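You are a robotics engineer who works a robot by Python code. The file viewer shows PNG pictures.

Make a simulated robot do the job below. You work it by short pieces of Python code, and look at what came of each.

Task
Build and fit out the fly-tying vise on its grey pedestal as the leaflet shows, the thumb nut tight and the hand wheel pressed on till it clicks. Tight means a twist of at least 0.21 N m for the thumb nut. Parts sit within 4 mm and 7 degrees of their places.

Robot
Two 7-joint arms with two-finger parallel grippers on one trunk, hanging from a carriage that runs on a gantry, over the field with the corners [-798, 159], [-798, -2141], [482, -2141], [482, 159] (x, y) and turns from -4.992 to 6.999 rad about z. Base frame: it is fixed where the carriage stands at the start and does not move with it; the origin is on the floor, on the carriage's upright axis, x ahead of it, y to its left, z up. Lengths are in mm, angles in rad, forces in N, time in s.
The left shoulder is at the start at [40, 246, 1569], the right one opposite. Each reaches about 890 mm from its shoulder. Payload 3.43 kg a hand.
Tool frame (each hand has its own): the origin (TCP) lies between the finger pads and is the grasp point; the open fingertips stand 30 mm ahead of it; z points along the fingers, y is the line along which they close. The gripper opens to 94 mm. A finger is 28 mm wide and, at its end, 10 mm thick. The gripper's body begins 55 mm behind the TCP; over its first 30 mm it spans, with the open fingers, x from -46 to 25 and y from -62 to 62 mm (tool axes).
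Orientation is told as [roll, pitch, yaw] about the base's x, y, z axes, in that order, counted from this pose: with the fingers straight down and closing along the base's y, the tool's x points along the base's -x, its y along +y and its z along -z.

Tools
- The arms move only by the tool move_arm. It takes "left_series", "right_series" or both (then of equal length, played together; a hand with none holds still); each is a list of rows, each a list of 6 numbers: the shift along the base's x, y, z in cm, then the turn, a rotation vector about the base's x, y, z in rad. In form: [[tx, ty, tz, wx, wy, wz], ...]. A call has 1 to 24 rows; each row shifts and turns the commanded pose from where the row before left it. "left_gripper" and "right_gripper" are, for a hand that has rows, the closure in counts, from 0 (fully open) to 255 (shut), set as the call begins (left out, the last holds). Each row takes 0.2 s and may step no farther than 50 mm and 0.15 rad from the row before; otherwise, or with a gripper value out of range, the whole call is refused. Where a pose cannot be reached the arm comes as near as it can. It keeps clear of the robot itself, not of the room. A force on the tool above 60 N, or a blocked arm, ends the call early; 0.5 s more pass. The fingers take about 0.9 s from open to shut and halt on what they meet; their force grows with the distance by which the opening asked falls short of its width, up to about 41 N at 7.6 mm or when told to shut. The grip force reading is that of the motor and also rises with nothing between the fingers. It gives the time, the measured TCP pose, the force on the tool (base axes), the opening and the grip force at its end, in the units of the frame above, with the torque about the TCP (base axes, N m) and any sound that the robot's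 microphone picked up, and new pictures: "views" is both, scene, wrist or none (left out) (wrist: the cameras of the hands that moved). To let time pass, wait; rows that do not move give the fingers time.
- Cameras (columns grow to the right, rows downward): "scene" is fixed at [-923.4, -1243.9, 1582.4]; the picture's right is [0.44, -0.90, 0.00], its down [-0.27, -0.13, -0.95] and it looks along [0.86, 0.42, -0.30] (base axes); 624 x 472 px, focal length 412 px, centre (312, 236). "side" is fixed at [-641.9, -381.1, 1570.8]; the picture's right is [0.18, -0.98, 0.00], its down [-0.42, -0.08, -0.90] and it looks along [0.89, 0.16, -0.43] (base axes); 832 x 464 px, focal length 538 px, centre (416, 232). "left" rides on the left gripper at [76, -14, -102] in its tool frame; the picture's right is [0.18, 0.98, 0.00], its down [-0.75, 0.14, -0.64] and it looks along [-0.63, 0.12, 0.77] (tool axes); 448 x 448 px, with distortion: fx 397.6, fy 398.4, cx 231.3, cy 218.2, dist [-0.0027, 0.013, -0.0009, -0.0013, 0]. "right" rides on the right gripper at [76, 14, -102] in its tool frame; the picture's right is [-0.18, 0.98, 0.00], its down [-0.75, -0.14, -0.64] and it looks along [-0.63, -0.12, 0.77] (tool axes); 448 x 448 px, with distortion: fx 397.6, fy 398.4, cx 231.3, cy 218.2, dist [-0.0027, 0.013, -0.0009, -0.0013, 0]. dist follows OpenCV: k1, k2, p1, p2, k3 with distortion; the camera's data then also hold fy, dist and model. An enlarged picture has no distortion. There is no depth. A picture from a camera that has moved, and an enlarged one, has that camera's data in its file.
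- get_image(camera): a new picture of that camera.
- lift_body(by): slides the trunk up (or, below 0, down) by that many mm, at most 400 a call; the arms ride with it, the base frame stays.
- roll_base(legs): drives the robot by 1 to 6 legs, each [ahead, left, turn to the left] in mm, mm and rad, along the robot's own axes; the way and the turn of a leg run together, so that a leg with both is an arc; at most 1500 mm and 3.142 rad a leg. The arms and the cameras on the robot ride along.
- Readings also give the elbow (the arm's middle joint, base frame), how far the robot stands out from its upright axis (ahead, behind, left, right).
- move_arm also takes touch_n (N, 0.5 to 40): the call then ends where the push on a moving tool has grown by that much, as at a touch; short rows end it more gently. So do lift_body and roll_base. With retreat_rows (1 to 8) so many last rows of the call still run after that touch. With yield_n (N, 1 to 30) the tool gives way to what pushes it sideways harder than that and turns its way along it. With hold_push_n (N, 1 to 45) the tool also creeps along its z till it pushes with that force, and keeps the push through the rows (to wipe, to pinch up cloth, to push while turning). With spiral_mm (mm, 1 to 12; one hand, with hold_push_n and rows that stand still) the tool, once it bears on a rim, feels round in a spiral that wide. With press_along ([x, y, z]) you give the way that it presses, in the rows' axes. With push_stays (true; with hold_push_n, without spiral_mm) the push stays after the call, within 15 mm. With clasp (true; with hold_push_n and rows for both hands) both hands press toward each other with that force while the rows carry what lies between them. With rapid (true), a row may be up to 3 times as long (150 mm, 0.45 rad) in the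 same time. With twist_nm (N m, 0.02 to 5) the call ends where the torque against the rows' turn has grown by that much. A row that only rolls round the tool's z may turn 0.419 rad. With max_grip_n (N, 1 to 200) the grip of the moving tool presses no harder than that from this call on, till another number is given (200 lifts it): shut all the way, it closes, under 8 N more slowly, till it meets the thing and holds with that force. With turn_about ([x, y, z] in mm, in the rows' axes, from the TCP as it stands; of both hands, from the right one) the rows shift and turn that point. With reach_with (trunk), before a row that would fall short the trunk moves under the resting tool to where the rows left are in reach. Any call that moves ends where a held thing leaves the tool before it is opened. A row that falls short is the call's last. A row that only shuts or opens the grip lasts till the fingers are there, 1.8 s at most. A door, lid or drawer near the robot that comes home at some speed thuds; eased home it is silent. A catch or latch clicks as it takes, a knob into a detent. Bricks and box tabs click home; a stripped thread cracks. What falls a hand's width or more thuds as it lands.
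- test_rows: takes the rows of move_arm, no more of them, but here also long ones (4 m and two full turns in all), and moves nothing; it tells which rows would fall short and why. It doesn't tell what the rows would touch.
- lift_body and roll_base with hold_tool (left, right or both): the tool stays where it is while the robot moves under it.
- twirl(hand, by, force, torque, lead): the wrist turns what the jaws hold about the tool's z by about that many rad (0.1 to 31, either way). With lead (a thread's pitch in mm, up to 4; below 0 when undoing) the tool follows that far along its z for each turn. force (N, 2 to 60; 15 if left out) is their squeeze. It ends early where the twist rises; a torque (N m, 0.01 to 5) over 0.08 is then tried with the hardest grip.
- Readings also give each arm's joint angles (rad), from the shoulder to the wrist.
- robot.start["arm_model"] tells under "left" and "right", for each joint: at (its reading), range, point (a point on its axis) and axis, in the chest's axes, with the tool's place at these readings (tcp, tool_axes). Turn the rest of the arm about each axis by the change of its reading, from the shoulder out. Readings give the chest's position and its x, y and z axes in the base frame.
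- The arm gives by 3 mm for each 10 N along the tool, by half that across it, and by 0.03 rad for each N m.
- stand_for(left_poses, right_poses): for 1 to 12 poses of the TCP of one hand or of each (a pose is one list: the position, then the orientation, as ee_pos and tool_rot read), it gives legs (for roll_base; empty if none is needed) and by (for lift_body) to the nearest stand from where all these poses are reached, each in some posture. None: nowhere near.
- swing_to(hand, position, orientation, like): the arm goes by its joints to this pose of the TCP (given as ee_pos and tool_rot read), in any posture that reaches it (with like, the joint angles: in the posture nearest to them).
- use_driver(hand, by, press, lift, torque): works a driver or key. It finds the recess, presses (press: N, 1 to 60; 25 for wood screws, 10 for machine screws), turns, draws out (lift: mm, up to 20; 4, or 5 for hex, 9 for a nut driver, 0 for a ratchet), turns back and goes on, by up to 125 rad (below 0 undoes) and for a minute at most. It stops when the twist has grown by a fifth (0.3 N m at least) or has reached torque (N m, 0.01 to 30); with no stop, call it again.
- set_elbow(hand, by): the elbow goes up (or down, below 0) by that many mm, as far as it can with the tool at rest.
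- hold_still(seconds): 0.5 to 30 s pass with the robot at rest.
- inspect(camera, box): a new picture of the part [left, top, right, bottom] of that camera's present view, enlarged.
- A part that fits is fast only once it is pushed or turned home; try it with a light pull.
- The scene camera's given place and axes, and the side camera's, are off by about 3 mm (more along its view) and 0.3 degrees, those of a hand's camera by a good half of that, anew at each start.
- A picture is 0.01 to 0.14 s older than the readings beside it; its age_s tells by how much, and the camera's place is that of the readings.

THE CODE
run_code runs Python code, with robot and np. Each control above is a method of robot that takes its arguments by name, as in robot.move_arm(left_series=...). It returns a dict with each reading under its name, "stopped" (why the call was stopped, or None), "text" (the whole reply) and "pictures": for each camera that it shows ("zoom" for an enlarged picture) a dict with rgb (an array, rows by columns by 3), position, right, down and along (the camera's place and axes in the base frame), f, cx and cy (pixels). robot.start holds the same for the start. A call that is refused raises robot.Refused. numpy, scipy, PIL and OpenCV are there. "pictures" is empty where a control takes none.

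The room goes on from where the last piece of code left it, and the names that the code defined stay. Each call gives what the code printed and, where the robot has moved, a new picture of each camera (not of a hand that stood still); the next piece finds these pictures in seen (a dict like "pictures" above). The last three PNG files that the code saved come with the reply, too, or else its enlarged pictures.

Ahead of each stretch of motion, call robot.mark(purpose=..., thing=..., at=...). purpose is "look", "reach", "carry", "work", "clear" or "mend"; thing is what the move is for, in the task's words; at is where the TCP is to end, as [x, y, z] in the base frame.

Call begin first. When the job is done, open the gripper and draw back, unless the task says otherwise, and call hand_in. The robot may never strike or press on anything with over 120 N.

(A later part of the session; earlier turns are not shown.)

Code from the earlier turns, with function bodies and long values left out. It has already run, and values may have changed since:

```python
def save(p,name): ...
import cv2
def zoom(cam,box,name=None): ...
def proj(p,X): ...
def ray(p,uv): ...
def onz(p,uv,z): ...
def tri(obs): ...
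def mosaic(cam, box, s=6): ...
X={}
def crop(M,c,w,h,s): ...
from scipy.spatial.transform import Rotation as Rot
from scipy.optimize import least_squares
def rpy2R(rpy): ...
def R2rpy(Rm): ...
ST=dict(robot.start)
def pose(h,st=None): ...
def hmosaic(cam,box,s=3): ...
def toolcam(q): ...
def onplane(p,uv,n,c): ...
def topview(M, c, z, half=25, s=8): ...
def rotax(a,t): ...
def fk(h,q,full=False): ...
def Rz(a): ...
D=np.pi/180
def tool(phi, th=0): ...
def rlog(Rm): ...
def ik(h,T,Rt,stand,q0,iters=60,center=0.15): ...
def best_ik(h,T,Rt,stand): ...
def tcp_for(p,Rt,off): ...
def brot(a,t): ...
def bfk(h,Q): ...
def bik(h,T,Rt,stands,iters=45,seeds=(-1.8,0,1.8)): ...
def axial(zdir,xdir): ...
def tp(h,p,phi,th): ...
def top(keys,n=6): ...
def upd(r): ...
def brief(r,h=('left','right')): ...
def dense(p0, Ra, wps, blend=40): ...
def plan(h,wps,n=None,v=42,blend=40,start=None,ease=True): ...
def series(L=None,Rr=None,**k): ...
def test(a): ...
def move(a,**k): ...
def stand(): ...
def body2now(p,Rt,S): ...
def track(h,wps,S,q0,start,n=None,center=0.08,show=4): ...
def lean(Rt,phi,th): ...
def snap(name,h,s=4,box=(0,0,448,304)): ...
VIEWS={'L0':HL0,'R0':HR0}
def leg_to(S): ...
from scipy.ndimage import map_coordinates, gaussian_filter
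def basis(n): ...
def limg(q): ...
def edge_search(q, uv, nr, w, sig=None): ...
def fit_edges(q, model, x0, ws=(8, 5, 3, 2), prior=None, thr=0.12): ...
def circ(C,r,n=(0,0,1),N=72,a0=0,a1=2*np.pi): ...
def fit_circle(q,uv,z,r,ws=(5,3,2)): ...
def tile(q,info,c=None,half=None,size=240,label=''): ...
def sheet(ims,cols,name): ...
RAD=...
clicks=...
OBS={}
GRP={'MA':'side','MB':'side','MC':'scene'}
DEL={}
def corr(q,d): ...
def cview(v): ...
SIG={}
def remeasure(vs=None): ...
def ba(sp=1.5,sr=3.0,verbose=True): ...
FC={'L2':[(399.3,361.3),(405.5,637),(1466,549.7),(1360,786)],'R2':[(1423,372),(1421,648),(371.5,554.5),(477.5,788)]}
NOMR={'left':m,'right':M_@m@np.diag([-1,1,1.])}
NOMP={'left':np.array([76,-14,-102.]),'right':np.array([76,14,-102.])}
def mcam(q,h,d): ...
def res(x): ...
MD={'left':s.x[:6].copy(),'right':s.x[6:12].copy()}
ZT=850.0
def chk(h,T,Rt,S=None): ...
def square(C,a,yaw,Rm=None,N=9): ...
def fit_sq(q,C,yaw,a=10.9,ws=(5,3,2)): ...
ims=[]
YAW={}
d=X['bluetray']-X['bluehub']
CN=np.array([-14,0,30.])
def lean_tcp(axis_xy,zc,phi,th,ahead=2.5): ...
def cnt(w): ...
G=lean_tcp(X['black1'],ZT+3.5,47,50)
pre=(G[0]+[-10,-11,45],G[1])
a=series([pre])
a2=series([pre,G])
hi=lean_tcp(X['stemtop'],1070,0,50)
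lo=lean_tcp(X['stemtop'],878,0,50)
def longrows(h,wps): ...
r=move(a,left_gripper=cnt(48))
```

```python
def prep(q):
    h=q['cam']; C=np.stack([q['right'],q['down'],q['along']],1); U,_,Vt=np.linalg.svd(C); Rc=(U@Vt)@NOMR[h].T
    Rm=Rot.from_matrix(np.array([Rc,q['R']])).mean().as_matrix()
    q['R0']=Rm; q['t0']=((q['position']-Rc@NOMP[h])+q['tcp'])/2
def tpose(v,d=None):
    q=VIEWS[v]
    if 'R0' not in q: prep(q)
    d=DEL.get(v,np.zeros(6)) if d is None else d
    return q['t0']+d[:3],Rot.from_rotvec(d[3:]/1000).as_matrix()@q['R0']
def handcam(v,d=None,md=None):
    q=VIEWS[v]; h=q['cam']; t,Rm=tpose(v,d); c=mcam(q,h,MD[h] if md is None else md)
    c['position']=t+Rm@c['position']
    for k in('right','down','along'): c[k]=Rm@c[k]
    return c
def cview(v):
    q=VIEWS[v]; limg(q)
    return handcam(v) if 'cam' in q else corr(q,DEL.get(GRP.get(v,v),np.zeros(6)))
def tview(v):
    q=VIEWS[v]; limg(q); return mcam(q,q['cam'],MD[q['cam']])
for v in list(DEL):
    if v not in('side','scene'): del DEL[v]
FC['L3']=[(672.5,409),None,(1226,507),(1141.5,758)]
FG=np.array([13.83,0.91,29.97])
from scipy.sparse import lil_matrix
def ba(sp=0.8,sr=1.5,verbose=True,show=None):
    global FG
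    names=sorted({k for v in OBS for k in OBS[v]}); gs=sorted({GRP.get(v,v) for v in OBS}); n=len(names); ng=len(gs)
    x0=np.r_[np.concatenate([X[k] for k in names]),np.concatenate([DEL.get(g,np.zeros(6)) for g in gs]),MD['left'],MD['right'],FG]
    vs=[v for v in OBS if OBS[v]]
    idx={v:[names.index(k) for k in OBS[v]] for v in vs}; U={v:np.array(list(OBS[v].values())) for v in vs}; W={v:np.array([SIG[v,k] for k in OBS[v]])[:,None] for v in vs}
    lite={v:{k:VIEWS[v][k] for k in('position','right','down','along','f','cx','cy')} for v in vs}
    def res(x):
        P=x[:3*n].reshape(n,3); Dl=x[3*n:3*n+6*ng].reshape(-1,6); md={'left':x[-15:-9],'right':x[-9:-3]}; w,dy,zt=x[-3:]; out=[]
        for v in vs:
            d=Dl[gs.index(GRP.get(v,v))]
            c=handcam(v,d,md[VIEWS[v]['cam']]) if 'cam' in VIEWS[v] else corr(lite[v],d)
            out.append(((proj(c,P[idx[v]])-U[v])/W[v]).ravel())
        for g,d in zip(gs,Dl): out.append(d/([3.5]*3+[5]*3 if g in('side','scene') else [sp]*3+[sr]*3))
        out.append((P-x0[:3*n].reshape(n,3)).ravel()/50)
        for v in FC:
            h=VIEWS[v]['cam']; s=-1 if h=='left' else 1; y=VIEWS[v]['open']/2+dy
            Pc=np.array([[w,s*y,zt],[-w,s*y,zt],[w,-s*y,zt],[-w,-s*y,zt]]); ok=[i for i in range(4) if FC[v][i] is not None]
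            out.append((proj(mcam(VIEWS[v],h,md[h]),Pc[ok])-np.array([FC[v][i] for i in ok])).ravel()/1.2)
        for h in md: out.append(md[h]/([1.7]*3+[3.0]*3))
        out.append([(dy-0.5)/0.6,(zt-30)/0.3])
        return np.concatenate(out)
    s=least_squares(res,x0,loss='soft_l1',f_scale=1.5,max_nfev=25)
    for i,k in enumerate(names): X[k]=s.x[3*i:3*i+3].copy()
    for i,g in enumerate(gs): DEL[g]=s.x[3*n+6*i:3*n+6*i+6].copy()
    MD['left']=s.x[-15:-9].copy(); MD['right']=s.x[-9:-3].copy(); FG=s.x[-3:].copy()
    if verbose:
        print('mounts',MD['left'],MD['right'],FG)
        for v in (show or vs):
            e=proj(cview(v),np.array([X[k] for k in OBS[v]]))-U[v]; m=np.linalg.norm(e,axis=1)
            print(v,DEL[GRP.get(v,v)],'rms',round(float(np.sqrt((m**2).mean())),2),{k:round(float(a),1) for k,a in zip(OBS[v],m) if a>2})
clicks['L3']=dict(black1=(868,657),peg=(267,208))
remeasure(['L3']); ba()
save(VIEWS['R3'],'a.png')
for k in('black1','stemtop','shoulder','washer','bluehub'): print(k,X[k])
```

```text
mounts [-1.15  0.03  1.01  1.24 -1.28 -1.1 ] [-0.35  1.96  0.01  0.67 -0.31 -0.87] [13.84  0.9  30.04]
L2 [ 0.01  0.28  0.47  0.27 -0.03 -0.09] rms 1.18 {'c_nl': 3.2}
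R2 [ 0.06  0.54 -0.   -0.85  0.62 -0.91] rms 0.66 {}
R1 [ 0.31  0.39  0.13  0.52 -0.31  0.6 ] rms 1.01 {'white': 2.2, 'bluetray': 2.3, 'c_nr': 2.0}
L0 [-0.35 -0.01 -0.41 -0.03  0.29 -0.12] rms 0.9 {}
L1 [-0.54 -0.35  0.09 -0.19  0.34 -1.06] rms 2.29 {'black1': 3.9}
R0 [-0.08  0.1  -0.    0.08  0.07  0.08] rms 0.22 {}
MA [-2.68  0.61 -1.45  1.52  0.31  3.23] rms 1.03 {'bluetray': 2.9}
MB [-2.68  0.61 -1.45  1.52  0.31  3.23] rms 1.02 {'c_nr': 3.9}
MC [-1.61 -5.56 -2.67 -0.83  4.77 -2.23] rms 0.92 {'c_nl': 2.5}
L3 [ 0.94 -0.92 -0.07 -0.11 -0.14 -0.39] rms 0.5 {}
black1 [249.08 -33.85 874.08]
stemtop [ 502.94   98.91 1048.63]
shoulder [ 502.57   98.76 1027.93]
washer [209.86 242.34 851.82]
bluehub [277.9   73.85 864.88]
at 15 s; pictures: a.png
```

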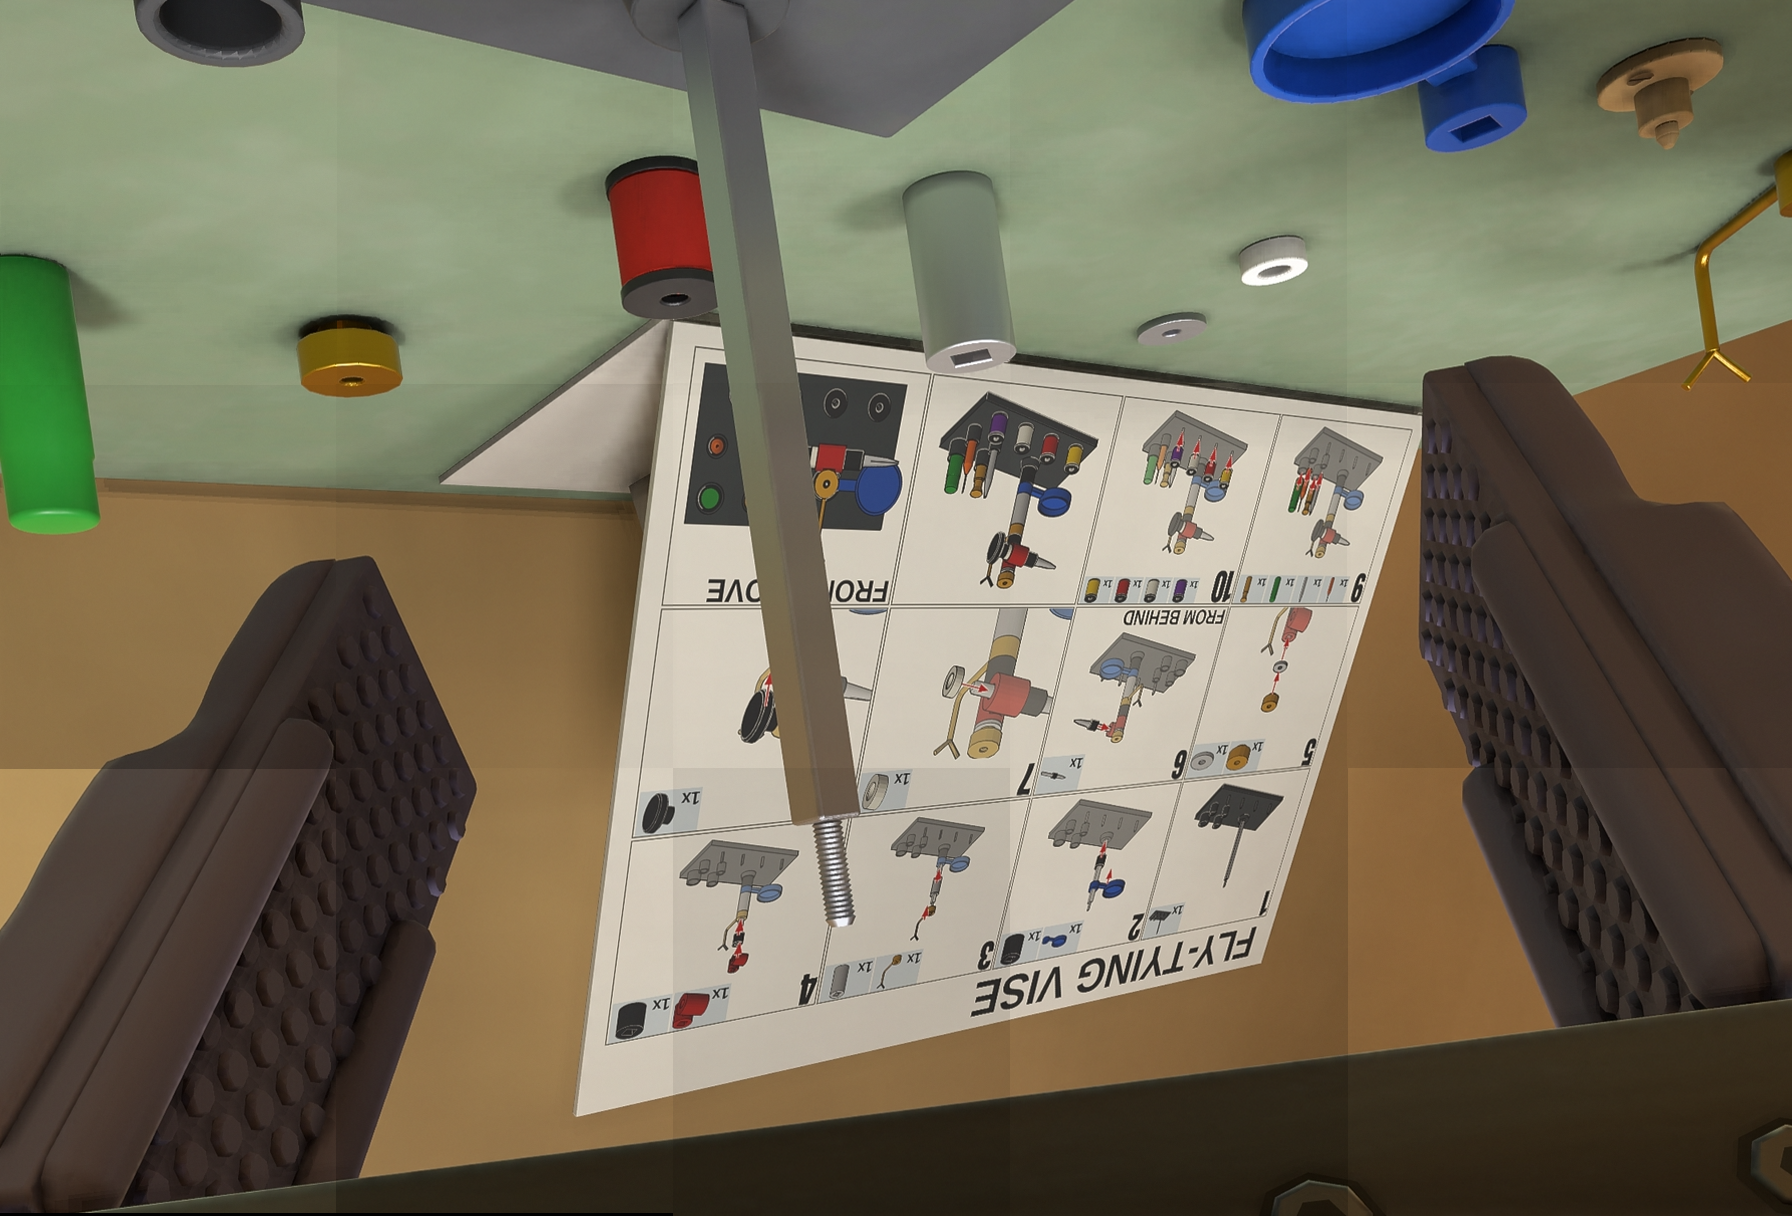

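```python
clicks['R3']=dict(redspool=(675,298),nut=(352,380),silver=(970,357),ring=(1275,270),washer=(1172,332),bluehub=(1475,129),peg=(1668,147),stemtop=(841,925),shoulder=(826,818),green=(55,521),c_nl=(890,137),cup_brass=(220,27),bluetray=(1384,32))
remeasure(['R3'])
for v,k,y in (('L1','black1',47),('L2','black1',47),('L3','black1',47),('L2','bluehub',-13),('L2','silver',-40)):
    q=cview(v); C=onz(q,OBS[v][k],X[k][2]); x,info=fit_sq(q,C,y,ws=(4,2)); u=proj(q,[x[0],x[1],C[2]]); print(v,k,x,u-OBS[v][k])
SIG['L1','bluehub']=3; SIG['L1','peg']=3
ba(show=['L1','L3','R3'])
for k in('black1','stemtop','shoulder','washer','bluehub'): print(k,X[k])
print(tpose('L3')[0],1000*rlog(tpose('L3')[1]@G[1].T))
def go(h,wps,start=None,grip=None,still=0,show=True,**k):
    pk={a:k.pop(a) for a in('n','v','blend','ease') if a in k}
    rows=plan(h,wps,start=start,**pk)+[[0.]*6]*still
    a={h+'_series':rows}
    if grip is not None: a[h+'_gripper']=grip
    r=upd(robot.move_arm(**a,**k))
    if show: brief(r,h)
    return r
def grip(h,c,n=1,**k):
    r=upd(robot.move_arm(**{h+'_series':[[0.]*6]*n,h+'_gripper':c},**k)); brief(r,h); return r
def mark(p,t,at): robot.mark(purpose=p,thing=t,at=[round(float(x),1) for x in at])
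G=lean_tcp(X['black1'],ZT+3.5,47,50)
mark('reach','black spacer',G[0])
r=go('left',[G],start=tpose('L3'),n=4)
r=grip('left',255)
```

```text
L1 black1 [248.89 -33.75  47.04  10.84] [-4.75  0.83]
L2 black1 [249.17 -33.85  47.53  10.88] [0.55 0.47]
L3 black1 [249.13 -33.8   47.4   10.9 ] [ 0.12 -0.55]
L2 bluehub [278.08  73.9  -13.56  10.8 ] [0.67 0.19]
L2 silver [368.29 184.   -40.63  10.79] [-0.51  0.15]
mounts [-1.09  0.01  0.92  1.21 -1.35 -1.14] [-0.24  1.94 -0.04  0.42 -0.91 -0.74] [13.85  0.93 30.01]
L1 [-0.88 -0.21  0.   -0.1   0.56 -0.79] rms 2.3 {'black1': 2.3, 'bluehub': 2.9}
L3 [ 0.88 -0.93  0.08 -0.06 -0.12 -0.31] rms 0.38 {}
R3 [ 0.3  -0.08  0.32 -0.62  1.21  0.22] rms 1.86 {'c_nl': 2.7, 'bluetray': 5.6}
black1 [249.02 -33.86 874.18]
stemtop [ 502.82   98.83 1048.58]
shoulder [ 502.61   98.73 1027.99]
washer [209.87 242.31 852.01]
bluehub [277.93  73.86 864.96]
[232.04 -55.23 928.51] [-3.96  2.45  0.63]
t 16.0 stopped: None
  left [241.0, -42.4, 881.7] [-0.006, 0.883, -2.326] F [0.5, -0.9, -0.8] T [0.0, -0.03, 0.02] open 47.8 0.0 q [-0.075, 0.684, -1.349, 1.52, 0.335, -0.035, -2.772]
  > left joints allow a turn about the tool's z of: [0.873, -6.109]
t 17.2 stopped: None
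  left [241.1, -42.0, 882.9] [-0.005, 0.882, -2.329] F [0.9, -0.4, 0.7] T [-0.05, -0.04, -0.01] open 24.1 41.3 q [-0.072, 0.688, -1.351, 1.524, 0.33, -0.033, -2.773]
  > left joints allow a turn about the tool's z of: [0.873, -6.109]
at 17 s; pictures: scene, left, side
```

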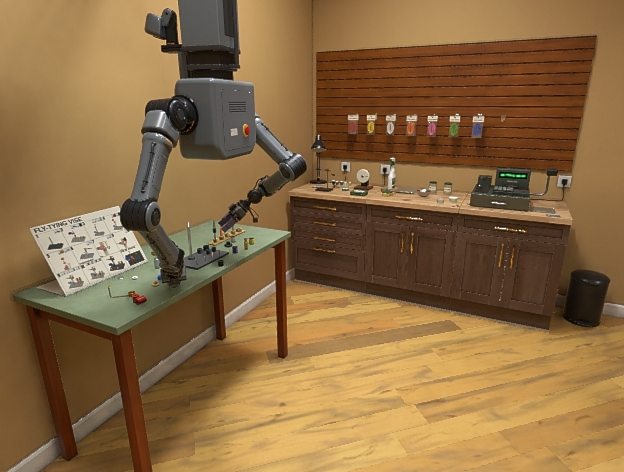

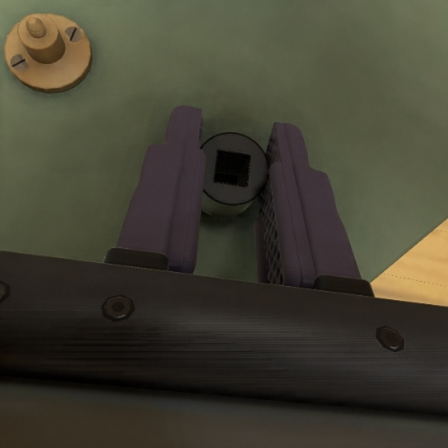

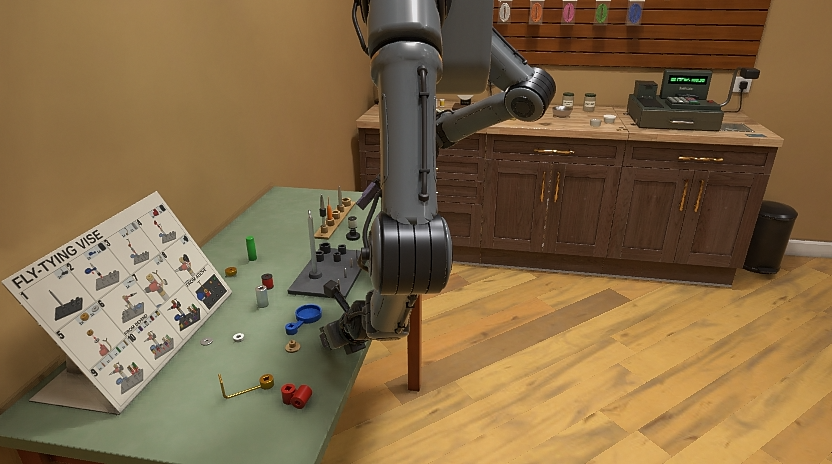

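```python
def zsnap(name,h,P,s=6,frame='base'):
    # one enlarged picture centred on a 3D point (base frame, or tool frame)
    t,Rm=pose(h); Pt=np.array(P,float) if frame=='tool' else Rm.T@(np.array(P,float)-t)
    c=mcam(dict(f=398.4,cx=231.3,cy=218.2),h,MD[h]); u=proj(c,Pt); w=448/s
    l=float(np.clip(u[0]-w/2,0,448-w)); tp_=float(np.clip(u[1]-w/2,0,448-w))
    q=dict(zoom(h,[l,tp_,l+w,tp_+w])); q['cam']=h; q['tcp'],q['R']=t,Rm; q['name']=name; q['open']=ST[h+'_opening']; VIEWS[name]=q; return q
def frame_up(up,yaw_ref):
    up=np.array(up,float); up/=np.linalg.norm(up); x=np.array(yaw_ref,float); x-=up*(x@up); x/=np.linalg.norm(x); return np.stack([x,np.cross(up,x),up],1)
def held_fit(v,C0,F0,depth_sig=0.6,rad=11.9,ws=(10,6,3,2)):
    # part's top centre and hole turn in the tool frame
    q=tview(v)
    def model(x):
        F=F0@Rz(x[3]*D); C=C0+F0@x[:3]
        a,b=square(C,x[4],0,F,N=13); return a,b
    x,info=fit_edges(q,model,[0,0,0,0,10.87],ws,prior=[3,3,depth_sig*2,10,0.06])
    return C0+F0@x[:3],F0@Rz(x[3]*D),x,info
zsnap('h1','left',X['black1']); t,Rm=tpose('h1')
C0=Rm.T@(X['black1']-t); F0=Rm.T@Rz(47.3*D)
C,F,x,info=held_fit('h1',C0,F0); print(C0,C,x,info['inl'])
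sheet([tile(VIEWS['h1'],info,size=600,half=230)],1,'a.png')
HELD=dict(C=C,F=F,H=24.0)
STEM=np.array([502.7,98.8]); SYAW=-0.2
def place_pose(H,xy,zbottom,yaw):
    Rt=Rz(yaw*D)@H['F'].T
    return np.array([xy[0],xy[1],zbottom+H['H']])-Rt@H['C'],Rt
hi=place_pose(HELD,STEM,1054,SYAW); print(hi[0],R2rpy(hi[1]))
p0,R_=tpose('h1')
wps=[(p0+[0,0,70],None,50),(hi[0]+[-55,-15,25],hi[1],40),hi]
a={'left_series':plan('left',wps,start=(p0,R_))}; test(a)
```

```text
[ 0.42  0.34 14.15] [ 1.29 -0.05 14.22] [ 0.61  0.38  0.62 -0.04 10.88] 0.7307692307692307
[ 490.9    98.88 1086.04] [-0.    0.88  3.13]
{'left_series': 12} every row is in reach
at 17 s; pictures: scene, side, a.png
```

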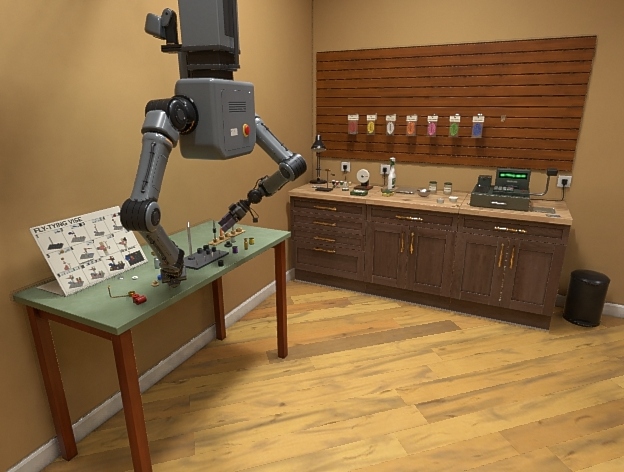

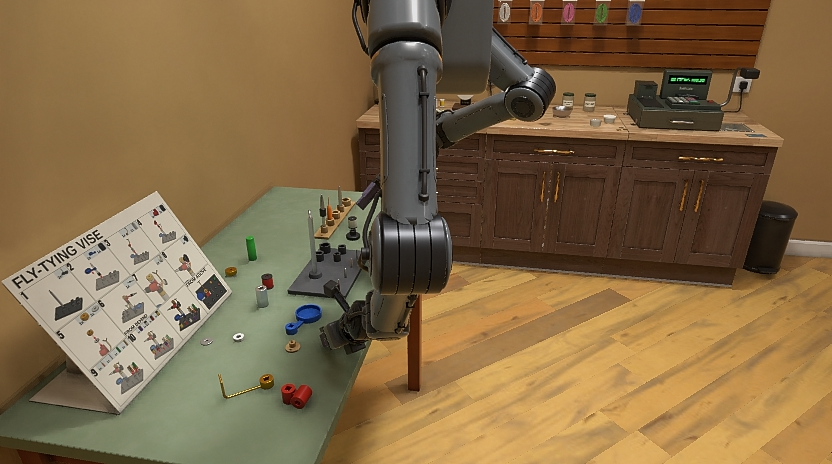

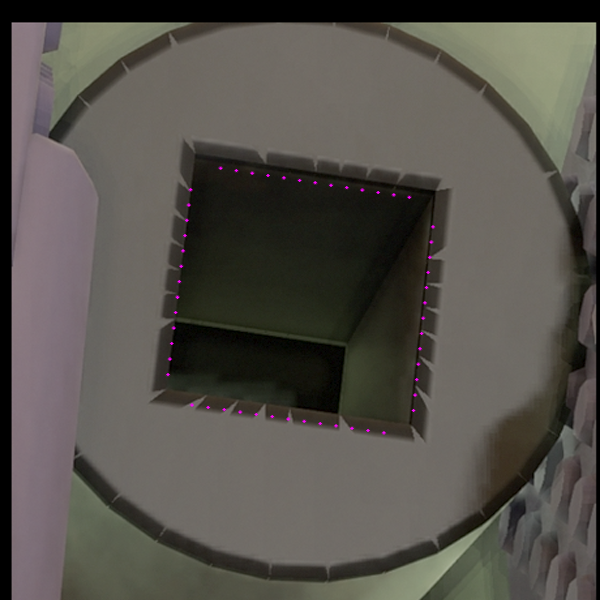

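```python
def grad(q):
    if 'gx' not in q:
        im=limg(q); q['gx']=cv2.Sobel(im,cv2.CV_32F,1,0,ksize=3)/8; q['gy']=cv2.Sobel(im,cv2.CV_32F,0,1,ksize=3)/8
    return q['gx'],q['gy']
def score_search(q,P,T,rng=30,step=1):
    # best 2D shift of the projected model
    gx,gy=grad(q); uv=proj(q,P); tg=proj(q,P+0.01*T)-uv; tg/=np.linalg.norm(tg,axis=1)[:,None]; nr=np.stack([tg[:,1],-tg[:,0]],1)
    H,W=gx.shape[:2]; s=np.arange(-rng,rng+1,step); sc=np.zeros((len(s),len(s)))
    for (u,v),n in zip(np.round(uv).astype(int),nr):
        iy=np.clip(v+s,0,H-1)[:,None]; ix=np.clip(u+s,0,W-1)[None]
        g=np.linalg.norm(gx[iy,ix]*n[0]+gy[iy,ix]*n[1],axis=-1); sc+=np.minimum(g,0.5)
    sc=gaussian_filter(sc,0.7); j,i=np.unravel_index(sc.argmax(),sc.shape); return np.array([s[i],s[j]],float),sc.max()/len(P)
def cat(*L): return np.concatenate([a for a,b in L]),np.concatenate([b for a,b in L])
CH=0.6
def hub_model(C,F):
    up=F[:,2]
    return cat(square(C,10.8+2*CH,0,F,N=11),square(C-CH*up,10.8,0,F,N=11),circ(C,12-CH,up,48),circ(C-CH*up,11.97,up,48))
def pose_fit(q,modelf,C0,F0,rng=40,depth_sig=1.0,yaws=(-2,0,2),ws=(3,2,1.5),tilt_sig=None):
    best=None
    for y in yaws:
        F=F0@Rz(y*D); sh,sc=score_search(q,*modelf(C0,F),rng=rng)
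        if best is None or sc>best[0]: best=(sc,sh,F)
    sc,sh,F1=best; C1=onplane(q,proj(q,C0)+sh,F0[:,2],F0[:,2]@C0)
    def par(x): return C1+F1@x[:3],F1@Rot.from_rotvec(np.array([x[4],x[5],x[3]])*D).as_matrix()
    x,info=fit_edges(q,lambda x:modelf(*par(x)),np.zeros(6),ws,prior=[3,3,depth_sig,10]+[tilt_sig or 0.01]*2,thr=0.08)
    C,F=par(x); info['d']=F0.T@(C-C0); info['rot']=rlog(F0.T@F)/D; return C,F,info
C,F,info=pose_fit(tview('h1'),hub_model,C0,F0); print(C,info['d'],info['rot'],info['inl']); ims=[tile(VIEWS['h1'],info,size=500)]
for v in('L1','L2','L3'):
    c,f,i2=pose_fit(cview(v),hub_model,X['black1'],Rz(47.3*D),rng=15,ws=(2,1.5,1.5)); print(v,c,i2['d'],i2['rot'],i2['inl']); ims.append(tile(VIEWS[v],i2,size=500))
sheet(ims,4,'a.png')
```

```text
[ 2.09 -0.05 15.34] [1.98 0.37 0.54] [-0.    0.   -0.17] 0.47282608695652173
L1 [249.54 -25.85 885.64] [ 6.25  5.05 11.46] [-0.   0.   0.1] 0.5652173913043478
L2 [244.48 -31.85 887.91] [-1.59  4.7  13.73] [-0.  -0.  -0.5] 0.6902173913043478
L3 [248.46 -34.14 878.3 ] [-0.58  0.22  4.12] [ 0.    0.   -0.15] 0.47282608695652173
at 17 s; pictures: a.png
```

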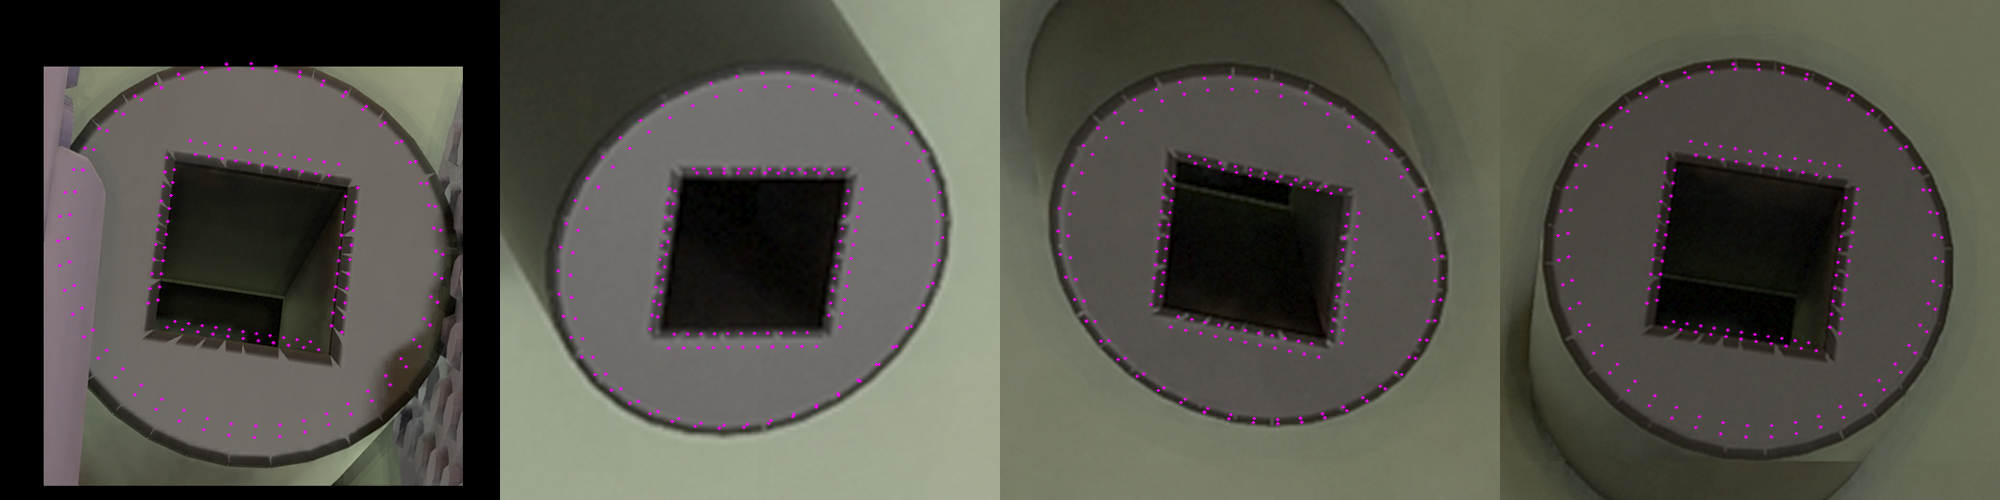

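```python
def hub_model(C,F,R=12.5,a=10.8,ch=0.6):
    up=F[:,2]
    return cat(square(C,a+2*ch,0,F,N=11),square(C-ch*up,a,0,F,N=11),circ(C,R-ch,up,48),circ(C-ch*up,R-0.03,up,48))
ims=[]
for v in('L1','L2','L3'):
    q=cview(v); c,f,i2=pose_fit(q,hub_model,X['black1'],Rz(47.3*D),rng=15,ws=(2,1.5,1.5),depth_sig=0.01)
    x,i3=fit_edges(q,lambda x:hub_model(c+[x[0],x[1],0],f,*x[2:]),[0,0,12.5,10.8,0.6],(2,1.5,1.5),thr=0.08)
    print(v,c,i2['rot'],i2['inl'],x,i3['inl']); ims.append(tile(VIEWS[v],i3,size=500))
C,F,info=pose_fit(tview('h1'),hub_model,C0,F0); print(C,info['d'],info['rot'],info['inl']); ims+=[tile(VIEWS['h1'],info,size=500)]
sheet(ims,4,'a.png')
```

```text
L1 [248.48 -33.89 874.18] [-0.    0.   -0.42] 0.4891304347826087 [ 0.04  0.33 12.76 10.84  0.01] 0.9510869565217391
L2 [249.27 -34.01 874.18] [ 0.    0.   -0.04] 0.6902173913043478 [-0.2   0.12 12.38 10.85  0.01] 0.9619565217391305
L3 [249.17 -33.73 874.18] [-0.   -0.    0.04] 0.6086956521739131 [-0.06 -0.05 12.51 10.96  0.21] 0.7771739130434783
[ 1.83 -0.06 14.58] [1.23 0.39 0.82] [-0.   -0.   -0.14] 0.5054347826086957
at 17 s; pictures: a.png
```

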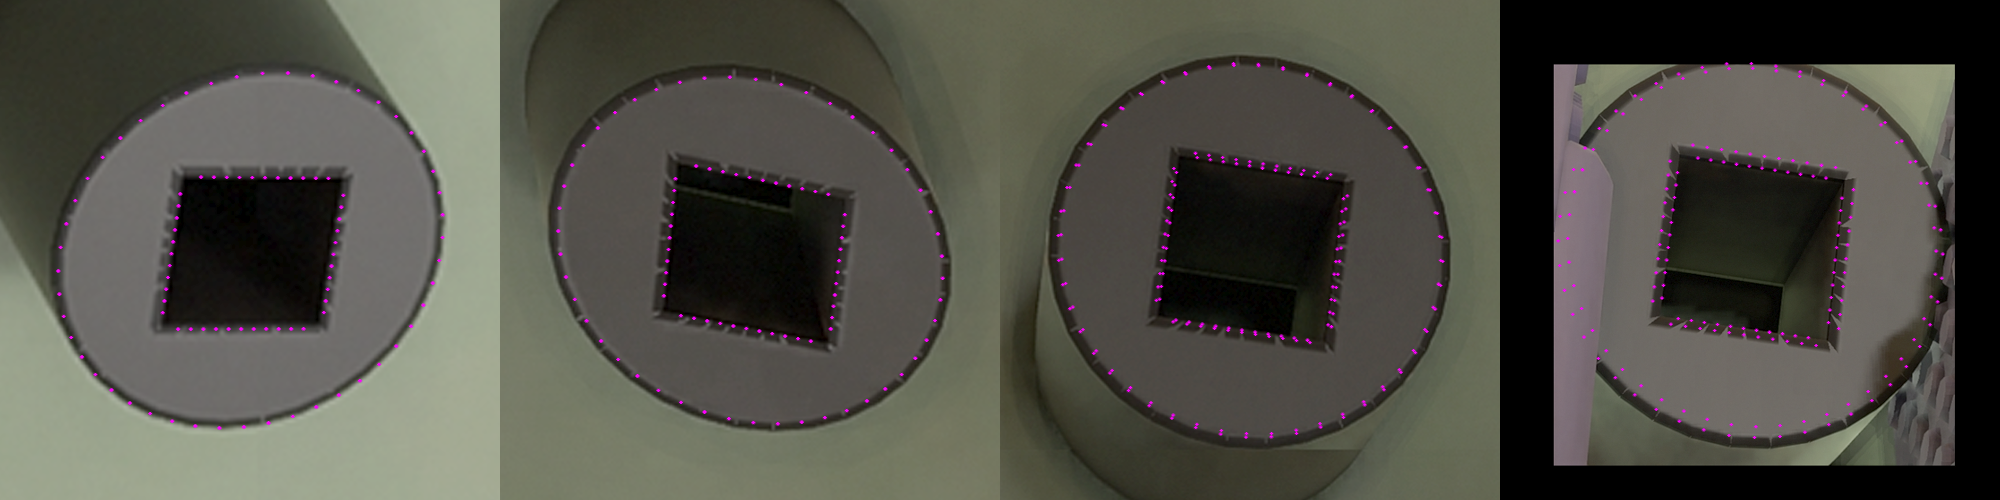

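```python
def rectify(q,C,F,half=15,s=20):
    g=(np.arange(2*half*s)+0.5)/s-half
    xx,yy=np.meshgrid(g,-g); P=C+xx[...,None]*F[:,0]+yy[...,None]*F[:,1]
    uv=proj(q,P).astype(np.float32); return cv2.remap(q['rgb'],uv[...,0],uv[...,1],cv2.INTER_CUBIC)
def gridded(im,half,s,gam=0.6):
    im=(255*(im/255.)**gam).astype(np.uint8).copy(); c=half*s
    for k in range(-half,half+1):
        L=10 if k%5==0 else 4
        cv2.line(im,(c+k*s,c-L),(c+k*s,c+L),(255,0,255),1); cv2.line(im,(c-L,c+k*s),(c+L,c+k*s),(255,0,255),1)
    return im
a=rectify(cview('L3'),X['black1'],Rz(47.3*D),15,30); b=rectify(tview('h1'),C0,F0,15,30)
sheet([gridded(a,15,30),gridded(b,15,30)],2,'a.png')
```

```text
at 17 s; pictures: a.png
```

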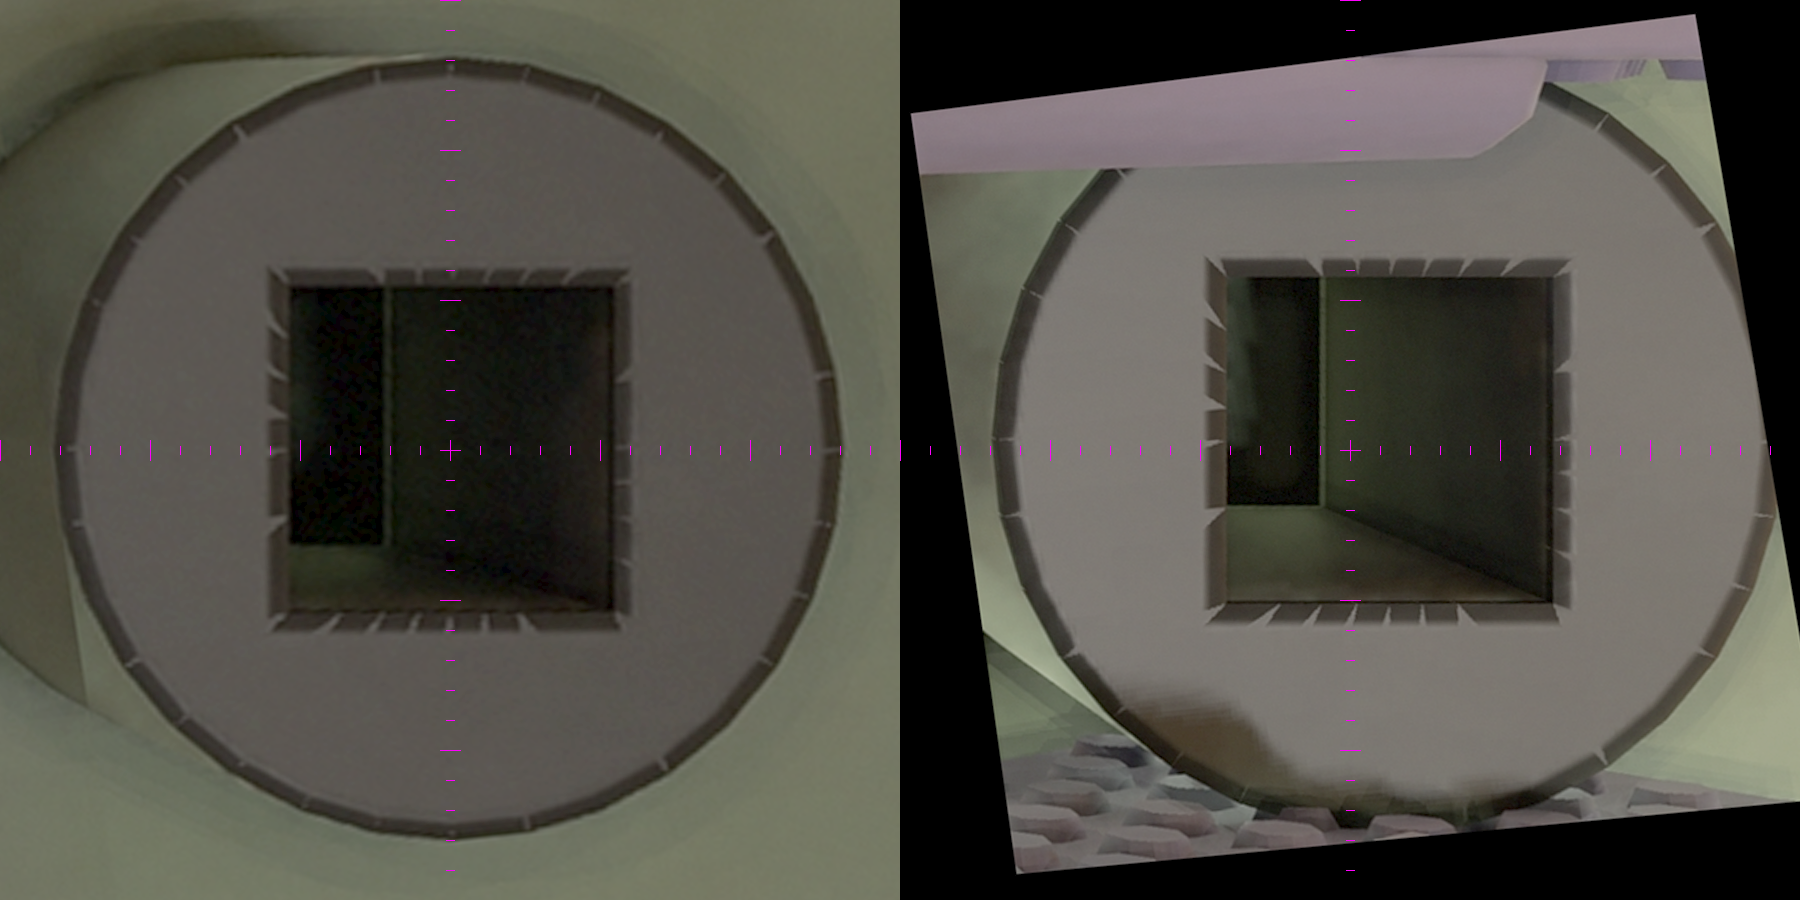

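```python
def hub_model(C,F):
    up=F[:,2]
    return cat(square(C,12.1,0,F,N=11),square(C,10.8,0,F,N=11),circ(C,12.4,up,48),circ(C,12.97,up,48))
YAWS=dict(black1=47.3,bluehub=-13.4,silver=-40.3,black2=6.5,crhub=39,redhub=-4.9)
def rad_scan(q,C,n,rs):
    gx,gy=grad(q); out=[]
    for r in rs:
        P,T=circ(C,r,n,90); uv=proj(q,P); tg=proj(q,P+0.01*T)-uv; tg/=np.linalg.norm(tg,axis=1)[:,None]
        g=np.linalg.norm(np.stack([map_coordinates(gx[...,c],uv.T[::-1],order=1)*tg[:,1]-map_coordinates(gy[...,c],uv.T[::-1],order=1)*tg[:,0] for c in range(3)],1),axis=1); out.append(np.minimum(g,0.6).mean())
    return np.array(out)
for k in RAD:
    rs=np.arange(RAD[k]-1.5,RAD[k]+2,0.1); tot=0
    for v in clicks:
        if k in clicks[v]:
            q=cview(v); tot=tot+rad_scan(q,onz(q,clicks[v][k],X[k][2]),(0,0,1),rs)
    print(k,RAD[k],round(rs[tot.argmax()],1),end=' | ')
    RAD[k]=float(rs[tot.argmax()])
def remeasure(vs=None):
    ims=[]
    for v,cl in clicks.items():
        if vs and v not in vs: continue
        OBS[v]={}; q=cview(v)
        for k,uv in cl.items():
            if k in YAWS:
                C=onz(q,uv,X[k][2]); c,f,info=pose_fit(q,hub_model,C,Rz(YAWS[k]*D),rng=2,depth_sig=0.01,yaws=(0,),ws=(2,1.5,1.5)); u=proj(q,c); r=13
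                good=info['inl']>0.45 and np.linalg.norm(u-uv)<4
            elif k in RAD:
                u,r,info=fit_circle(q,uv,X[k][2],RAD[k],ws=(2.5,2,1.5))
                good=info['inl']>0.55 and np.linalg.norm(u-uv)<4
            else:
                OBS[v][k]=np.array(uv,float); SIG[v,k]=2.0 if k[:2]=='c_' or k in('green','shoulder','peg') else 1.0
                continue
            OBS[v][k]=u if good else np.array(uv,float); SIG[v,k]=0.6 if good else 2
            if v[0]!='M': ims.append(tile(q,info,size=200,label=f'{v} {k} {r:.1f} {info["inl"]:.1f}'))
    return ims
ims=remeasure(); sheet(ims,9,'a.png'); ba()
for k in('black1','stemtop','shoulder','washer','bluehub'): print(k,X[k])
t,Rm=tpose('h1'); C0=Rm.T@(X['black1']-t); F0=Rm.T@Rz(47.3*D)
C,F,info=pose_fit(tview('h1'),hub_model,C0,F0); print(C,info['d'],info['rot'],info['inl'])
```

```text
black1 11.9 13.1 | black2 11.9 12.8 | bluehub 11.9 13.1 | silver 11.9 13.0 | crhub 11.9 12.9 | redhub 11.9 13.0 | bluetray 27.5 29.1 | redspool 12.5 13.8 | purple 12.5 14.1 | white 12.5 14.0 | yellow 12.5 14.0 | nut 13.1 14.9 | ring 10 11.1 | washer 12 12.8 | wheel 9 10.2 | brass 9.4 10.7 | cup_brass 11.5 10.1 | cup_green 14 15.5 | cup_grey 9 7.5 | cup_orange 10.4 8.9 | mounts [-1.04 -0.1   0.93  0.6  -1.69 -1.49] [-0.21  1.96 -0.05  0.69 -0.96 -1.01] [13.85  0.94 30.02]
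L2 [-0.2   0.27  0.36  0.22 -0.31 -0.08] rms 1.36 {'c_nl': 4.0, 'shoulder': 2.1}
R2 [-0.12  0.37 -0.15 -0.22  0.17 -1.2 ] rms 0.92 {}
R1 [ 0.59  0.65  0.07 -0.1  -0.26  0.78] rms 1.07 {'purple': 2.7}
L0 [-0.36  0.02 -0.32  0.02  0.3  -0.12] rms 0.97 {}
L1 [-0.57 -0.22  0.07 -0.11  0.37 -0.76] rms 2.56 {'black1': 4.4}
R0 [-0.1   0.15  0.    0.14  0.09  0.11] rms 0.32 {}
MA [-2.27 -0.3  -2.53  2.76  0.01  3.55] rms 0.97 {'bluetray': 2.6}
MB [-2.27 -0.3  -2.53  2.76  0.01  3.55] rms 1.27 {'c_nr': 3.9, 'cup_brass': 4.7}
MC [-2.15 -4.97 -2.41 -0.83  4.92 -2.66] rms 1.0 {'c_nl': 2.6, 'cup_grey': 2.8}
L3 [ 0.89 -0.85 -0.09 -0.08 -0.13 -0.48] rms 0.66 {}
R3 [ 0.25 -0.25  0.3  -0.37  1.2   0.1 ] rms 1.8 {'c_nl': 2.8, 'cup_brass': 3.3, 'bluetray': 4.6}
black1 [249.01 -33.81 874.14]
stemtop [ 502.69   98.8  1048.6 ]
shoulder [ 502.47   98.77 1028.02]
washer [209.88 242.32 852.07]
bluehub [277.91  73.94 865.  ]
[ 1.75 -0.1  14.38] [1.   0.39 0.92] [ 0.    0.   -0.09] 0.7663043478260869
at 17 s; pictures: a.png
```

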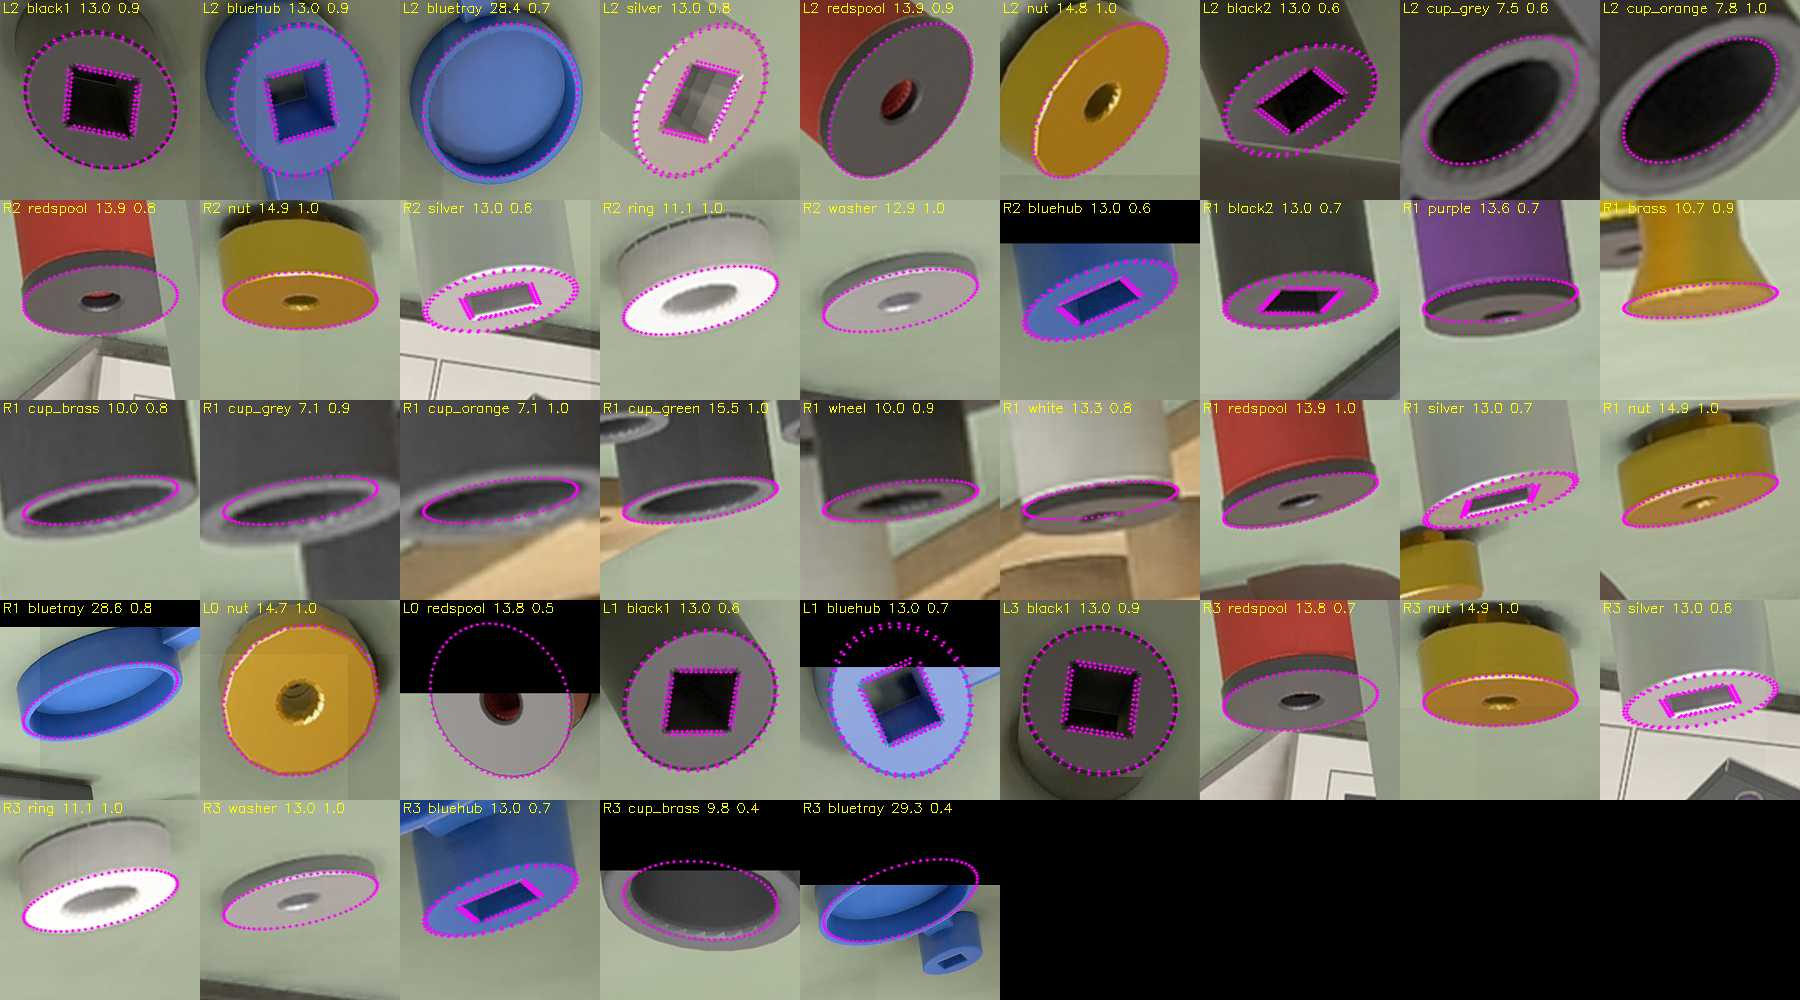

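```python
RAD.update(cup_grey=10.25,cup_orange=11.75,cup_brass=12.75,cup_green=15.5,bluetray=29.9,purple=13.9,white=13.9,yellow=13.9,redspool=13.9,wheel=10.1,washer=13,ring=11)
clicks['L1']['black1']=(671,527); del clicks['R3']['bluetray']; del clicks['R3']['cup_brass']; del clicks['L1']['peg']
remeasure()
for v,k in(('R1','purple'),('R1','white')): OBS[v][k]=np.array(clicks[v][k],float); SIG[v,k]=1.5
ba(show=['L1','L2','R3'])
HELD=dict(C=C,F=F,H=24.0)
STEM=(X['stemtop'][:2]+X['shoulder'][:2])/2; print(STEM)
hi=place_pose(HELD,STEM,1054,SYAW)
p0,R_=tpose('h1')
mark('carry','black spacer',hi[0])
r=go('left',[(p0+[0,0,70],None,50),(hi[0]+[-55,-15,25],hi[1],40),hi],start=(p0,R_),n=14)
snap('L4','left'); save(VIEWS['L4'],'a.png')
snap('R4','right',6,(150,160,296,306)); save(VIEWS['R4'],'b.png')
```

```text
mounts [-1.16 -0.06  0.93  0.85 -0.95 -1.45] [-0.28  1.92 -0.03  0.49 -0.66 -1.09] [13.84  0.92 30.02]
L1 [-0.59 -0.24  0.19 -0.27  0.45 -0.37] rms 0.09 {}
L2 [-0.04  0.2   0.41  0.3   0.04 -0.31] rms 1.47 {'bluetray': 3.2, 'c_nl': 3.8}
R3 [ 0.27 -0.15  0.33 -0.39  0.95  0.36] rms 0.92 {'c_nl': 2.7}
[502.56  98.78]
t 20.5 stopped: None
  left [488.5, 97.2, 1087.2] [-0.004, 0.876, 3.129] F [-0.7, -0.1, -0.2] T [-0.01, -0.01, 0.0] open 24.1 41.6 q [0.644, 0.237, -1.363, 1.593, -0.733, -0.267, -2.539]
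  > left joints allow a turn about the tool's z of: [1.222, -3.84]
at 21 s; pictures: scene, left, side, a.png, b.png
```

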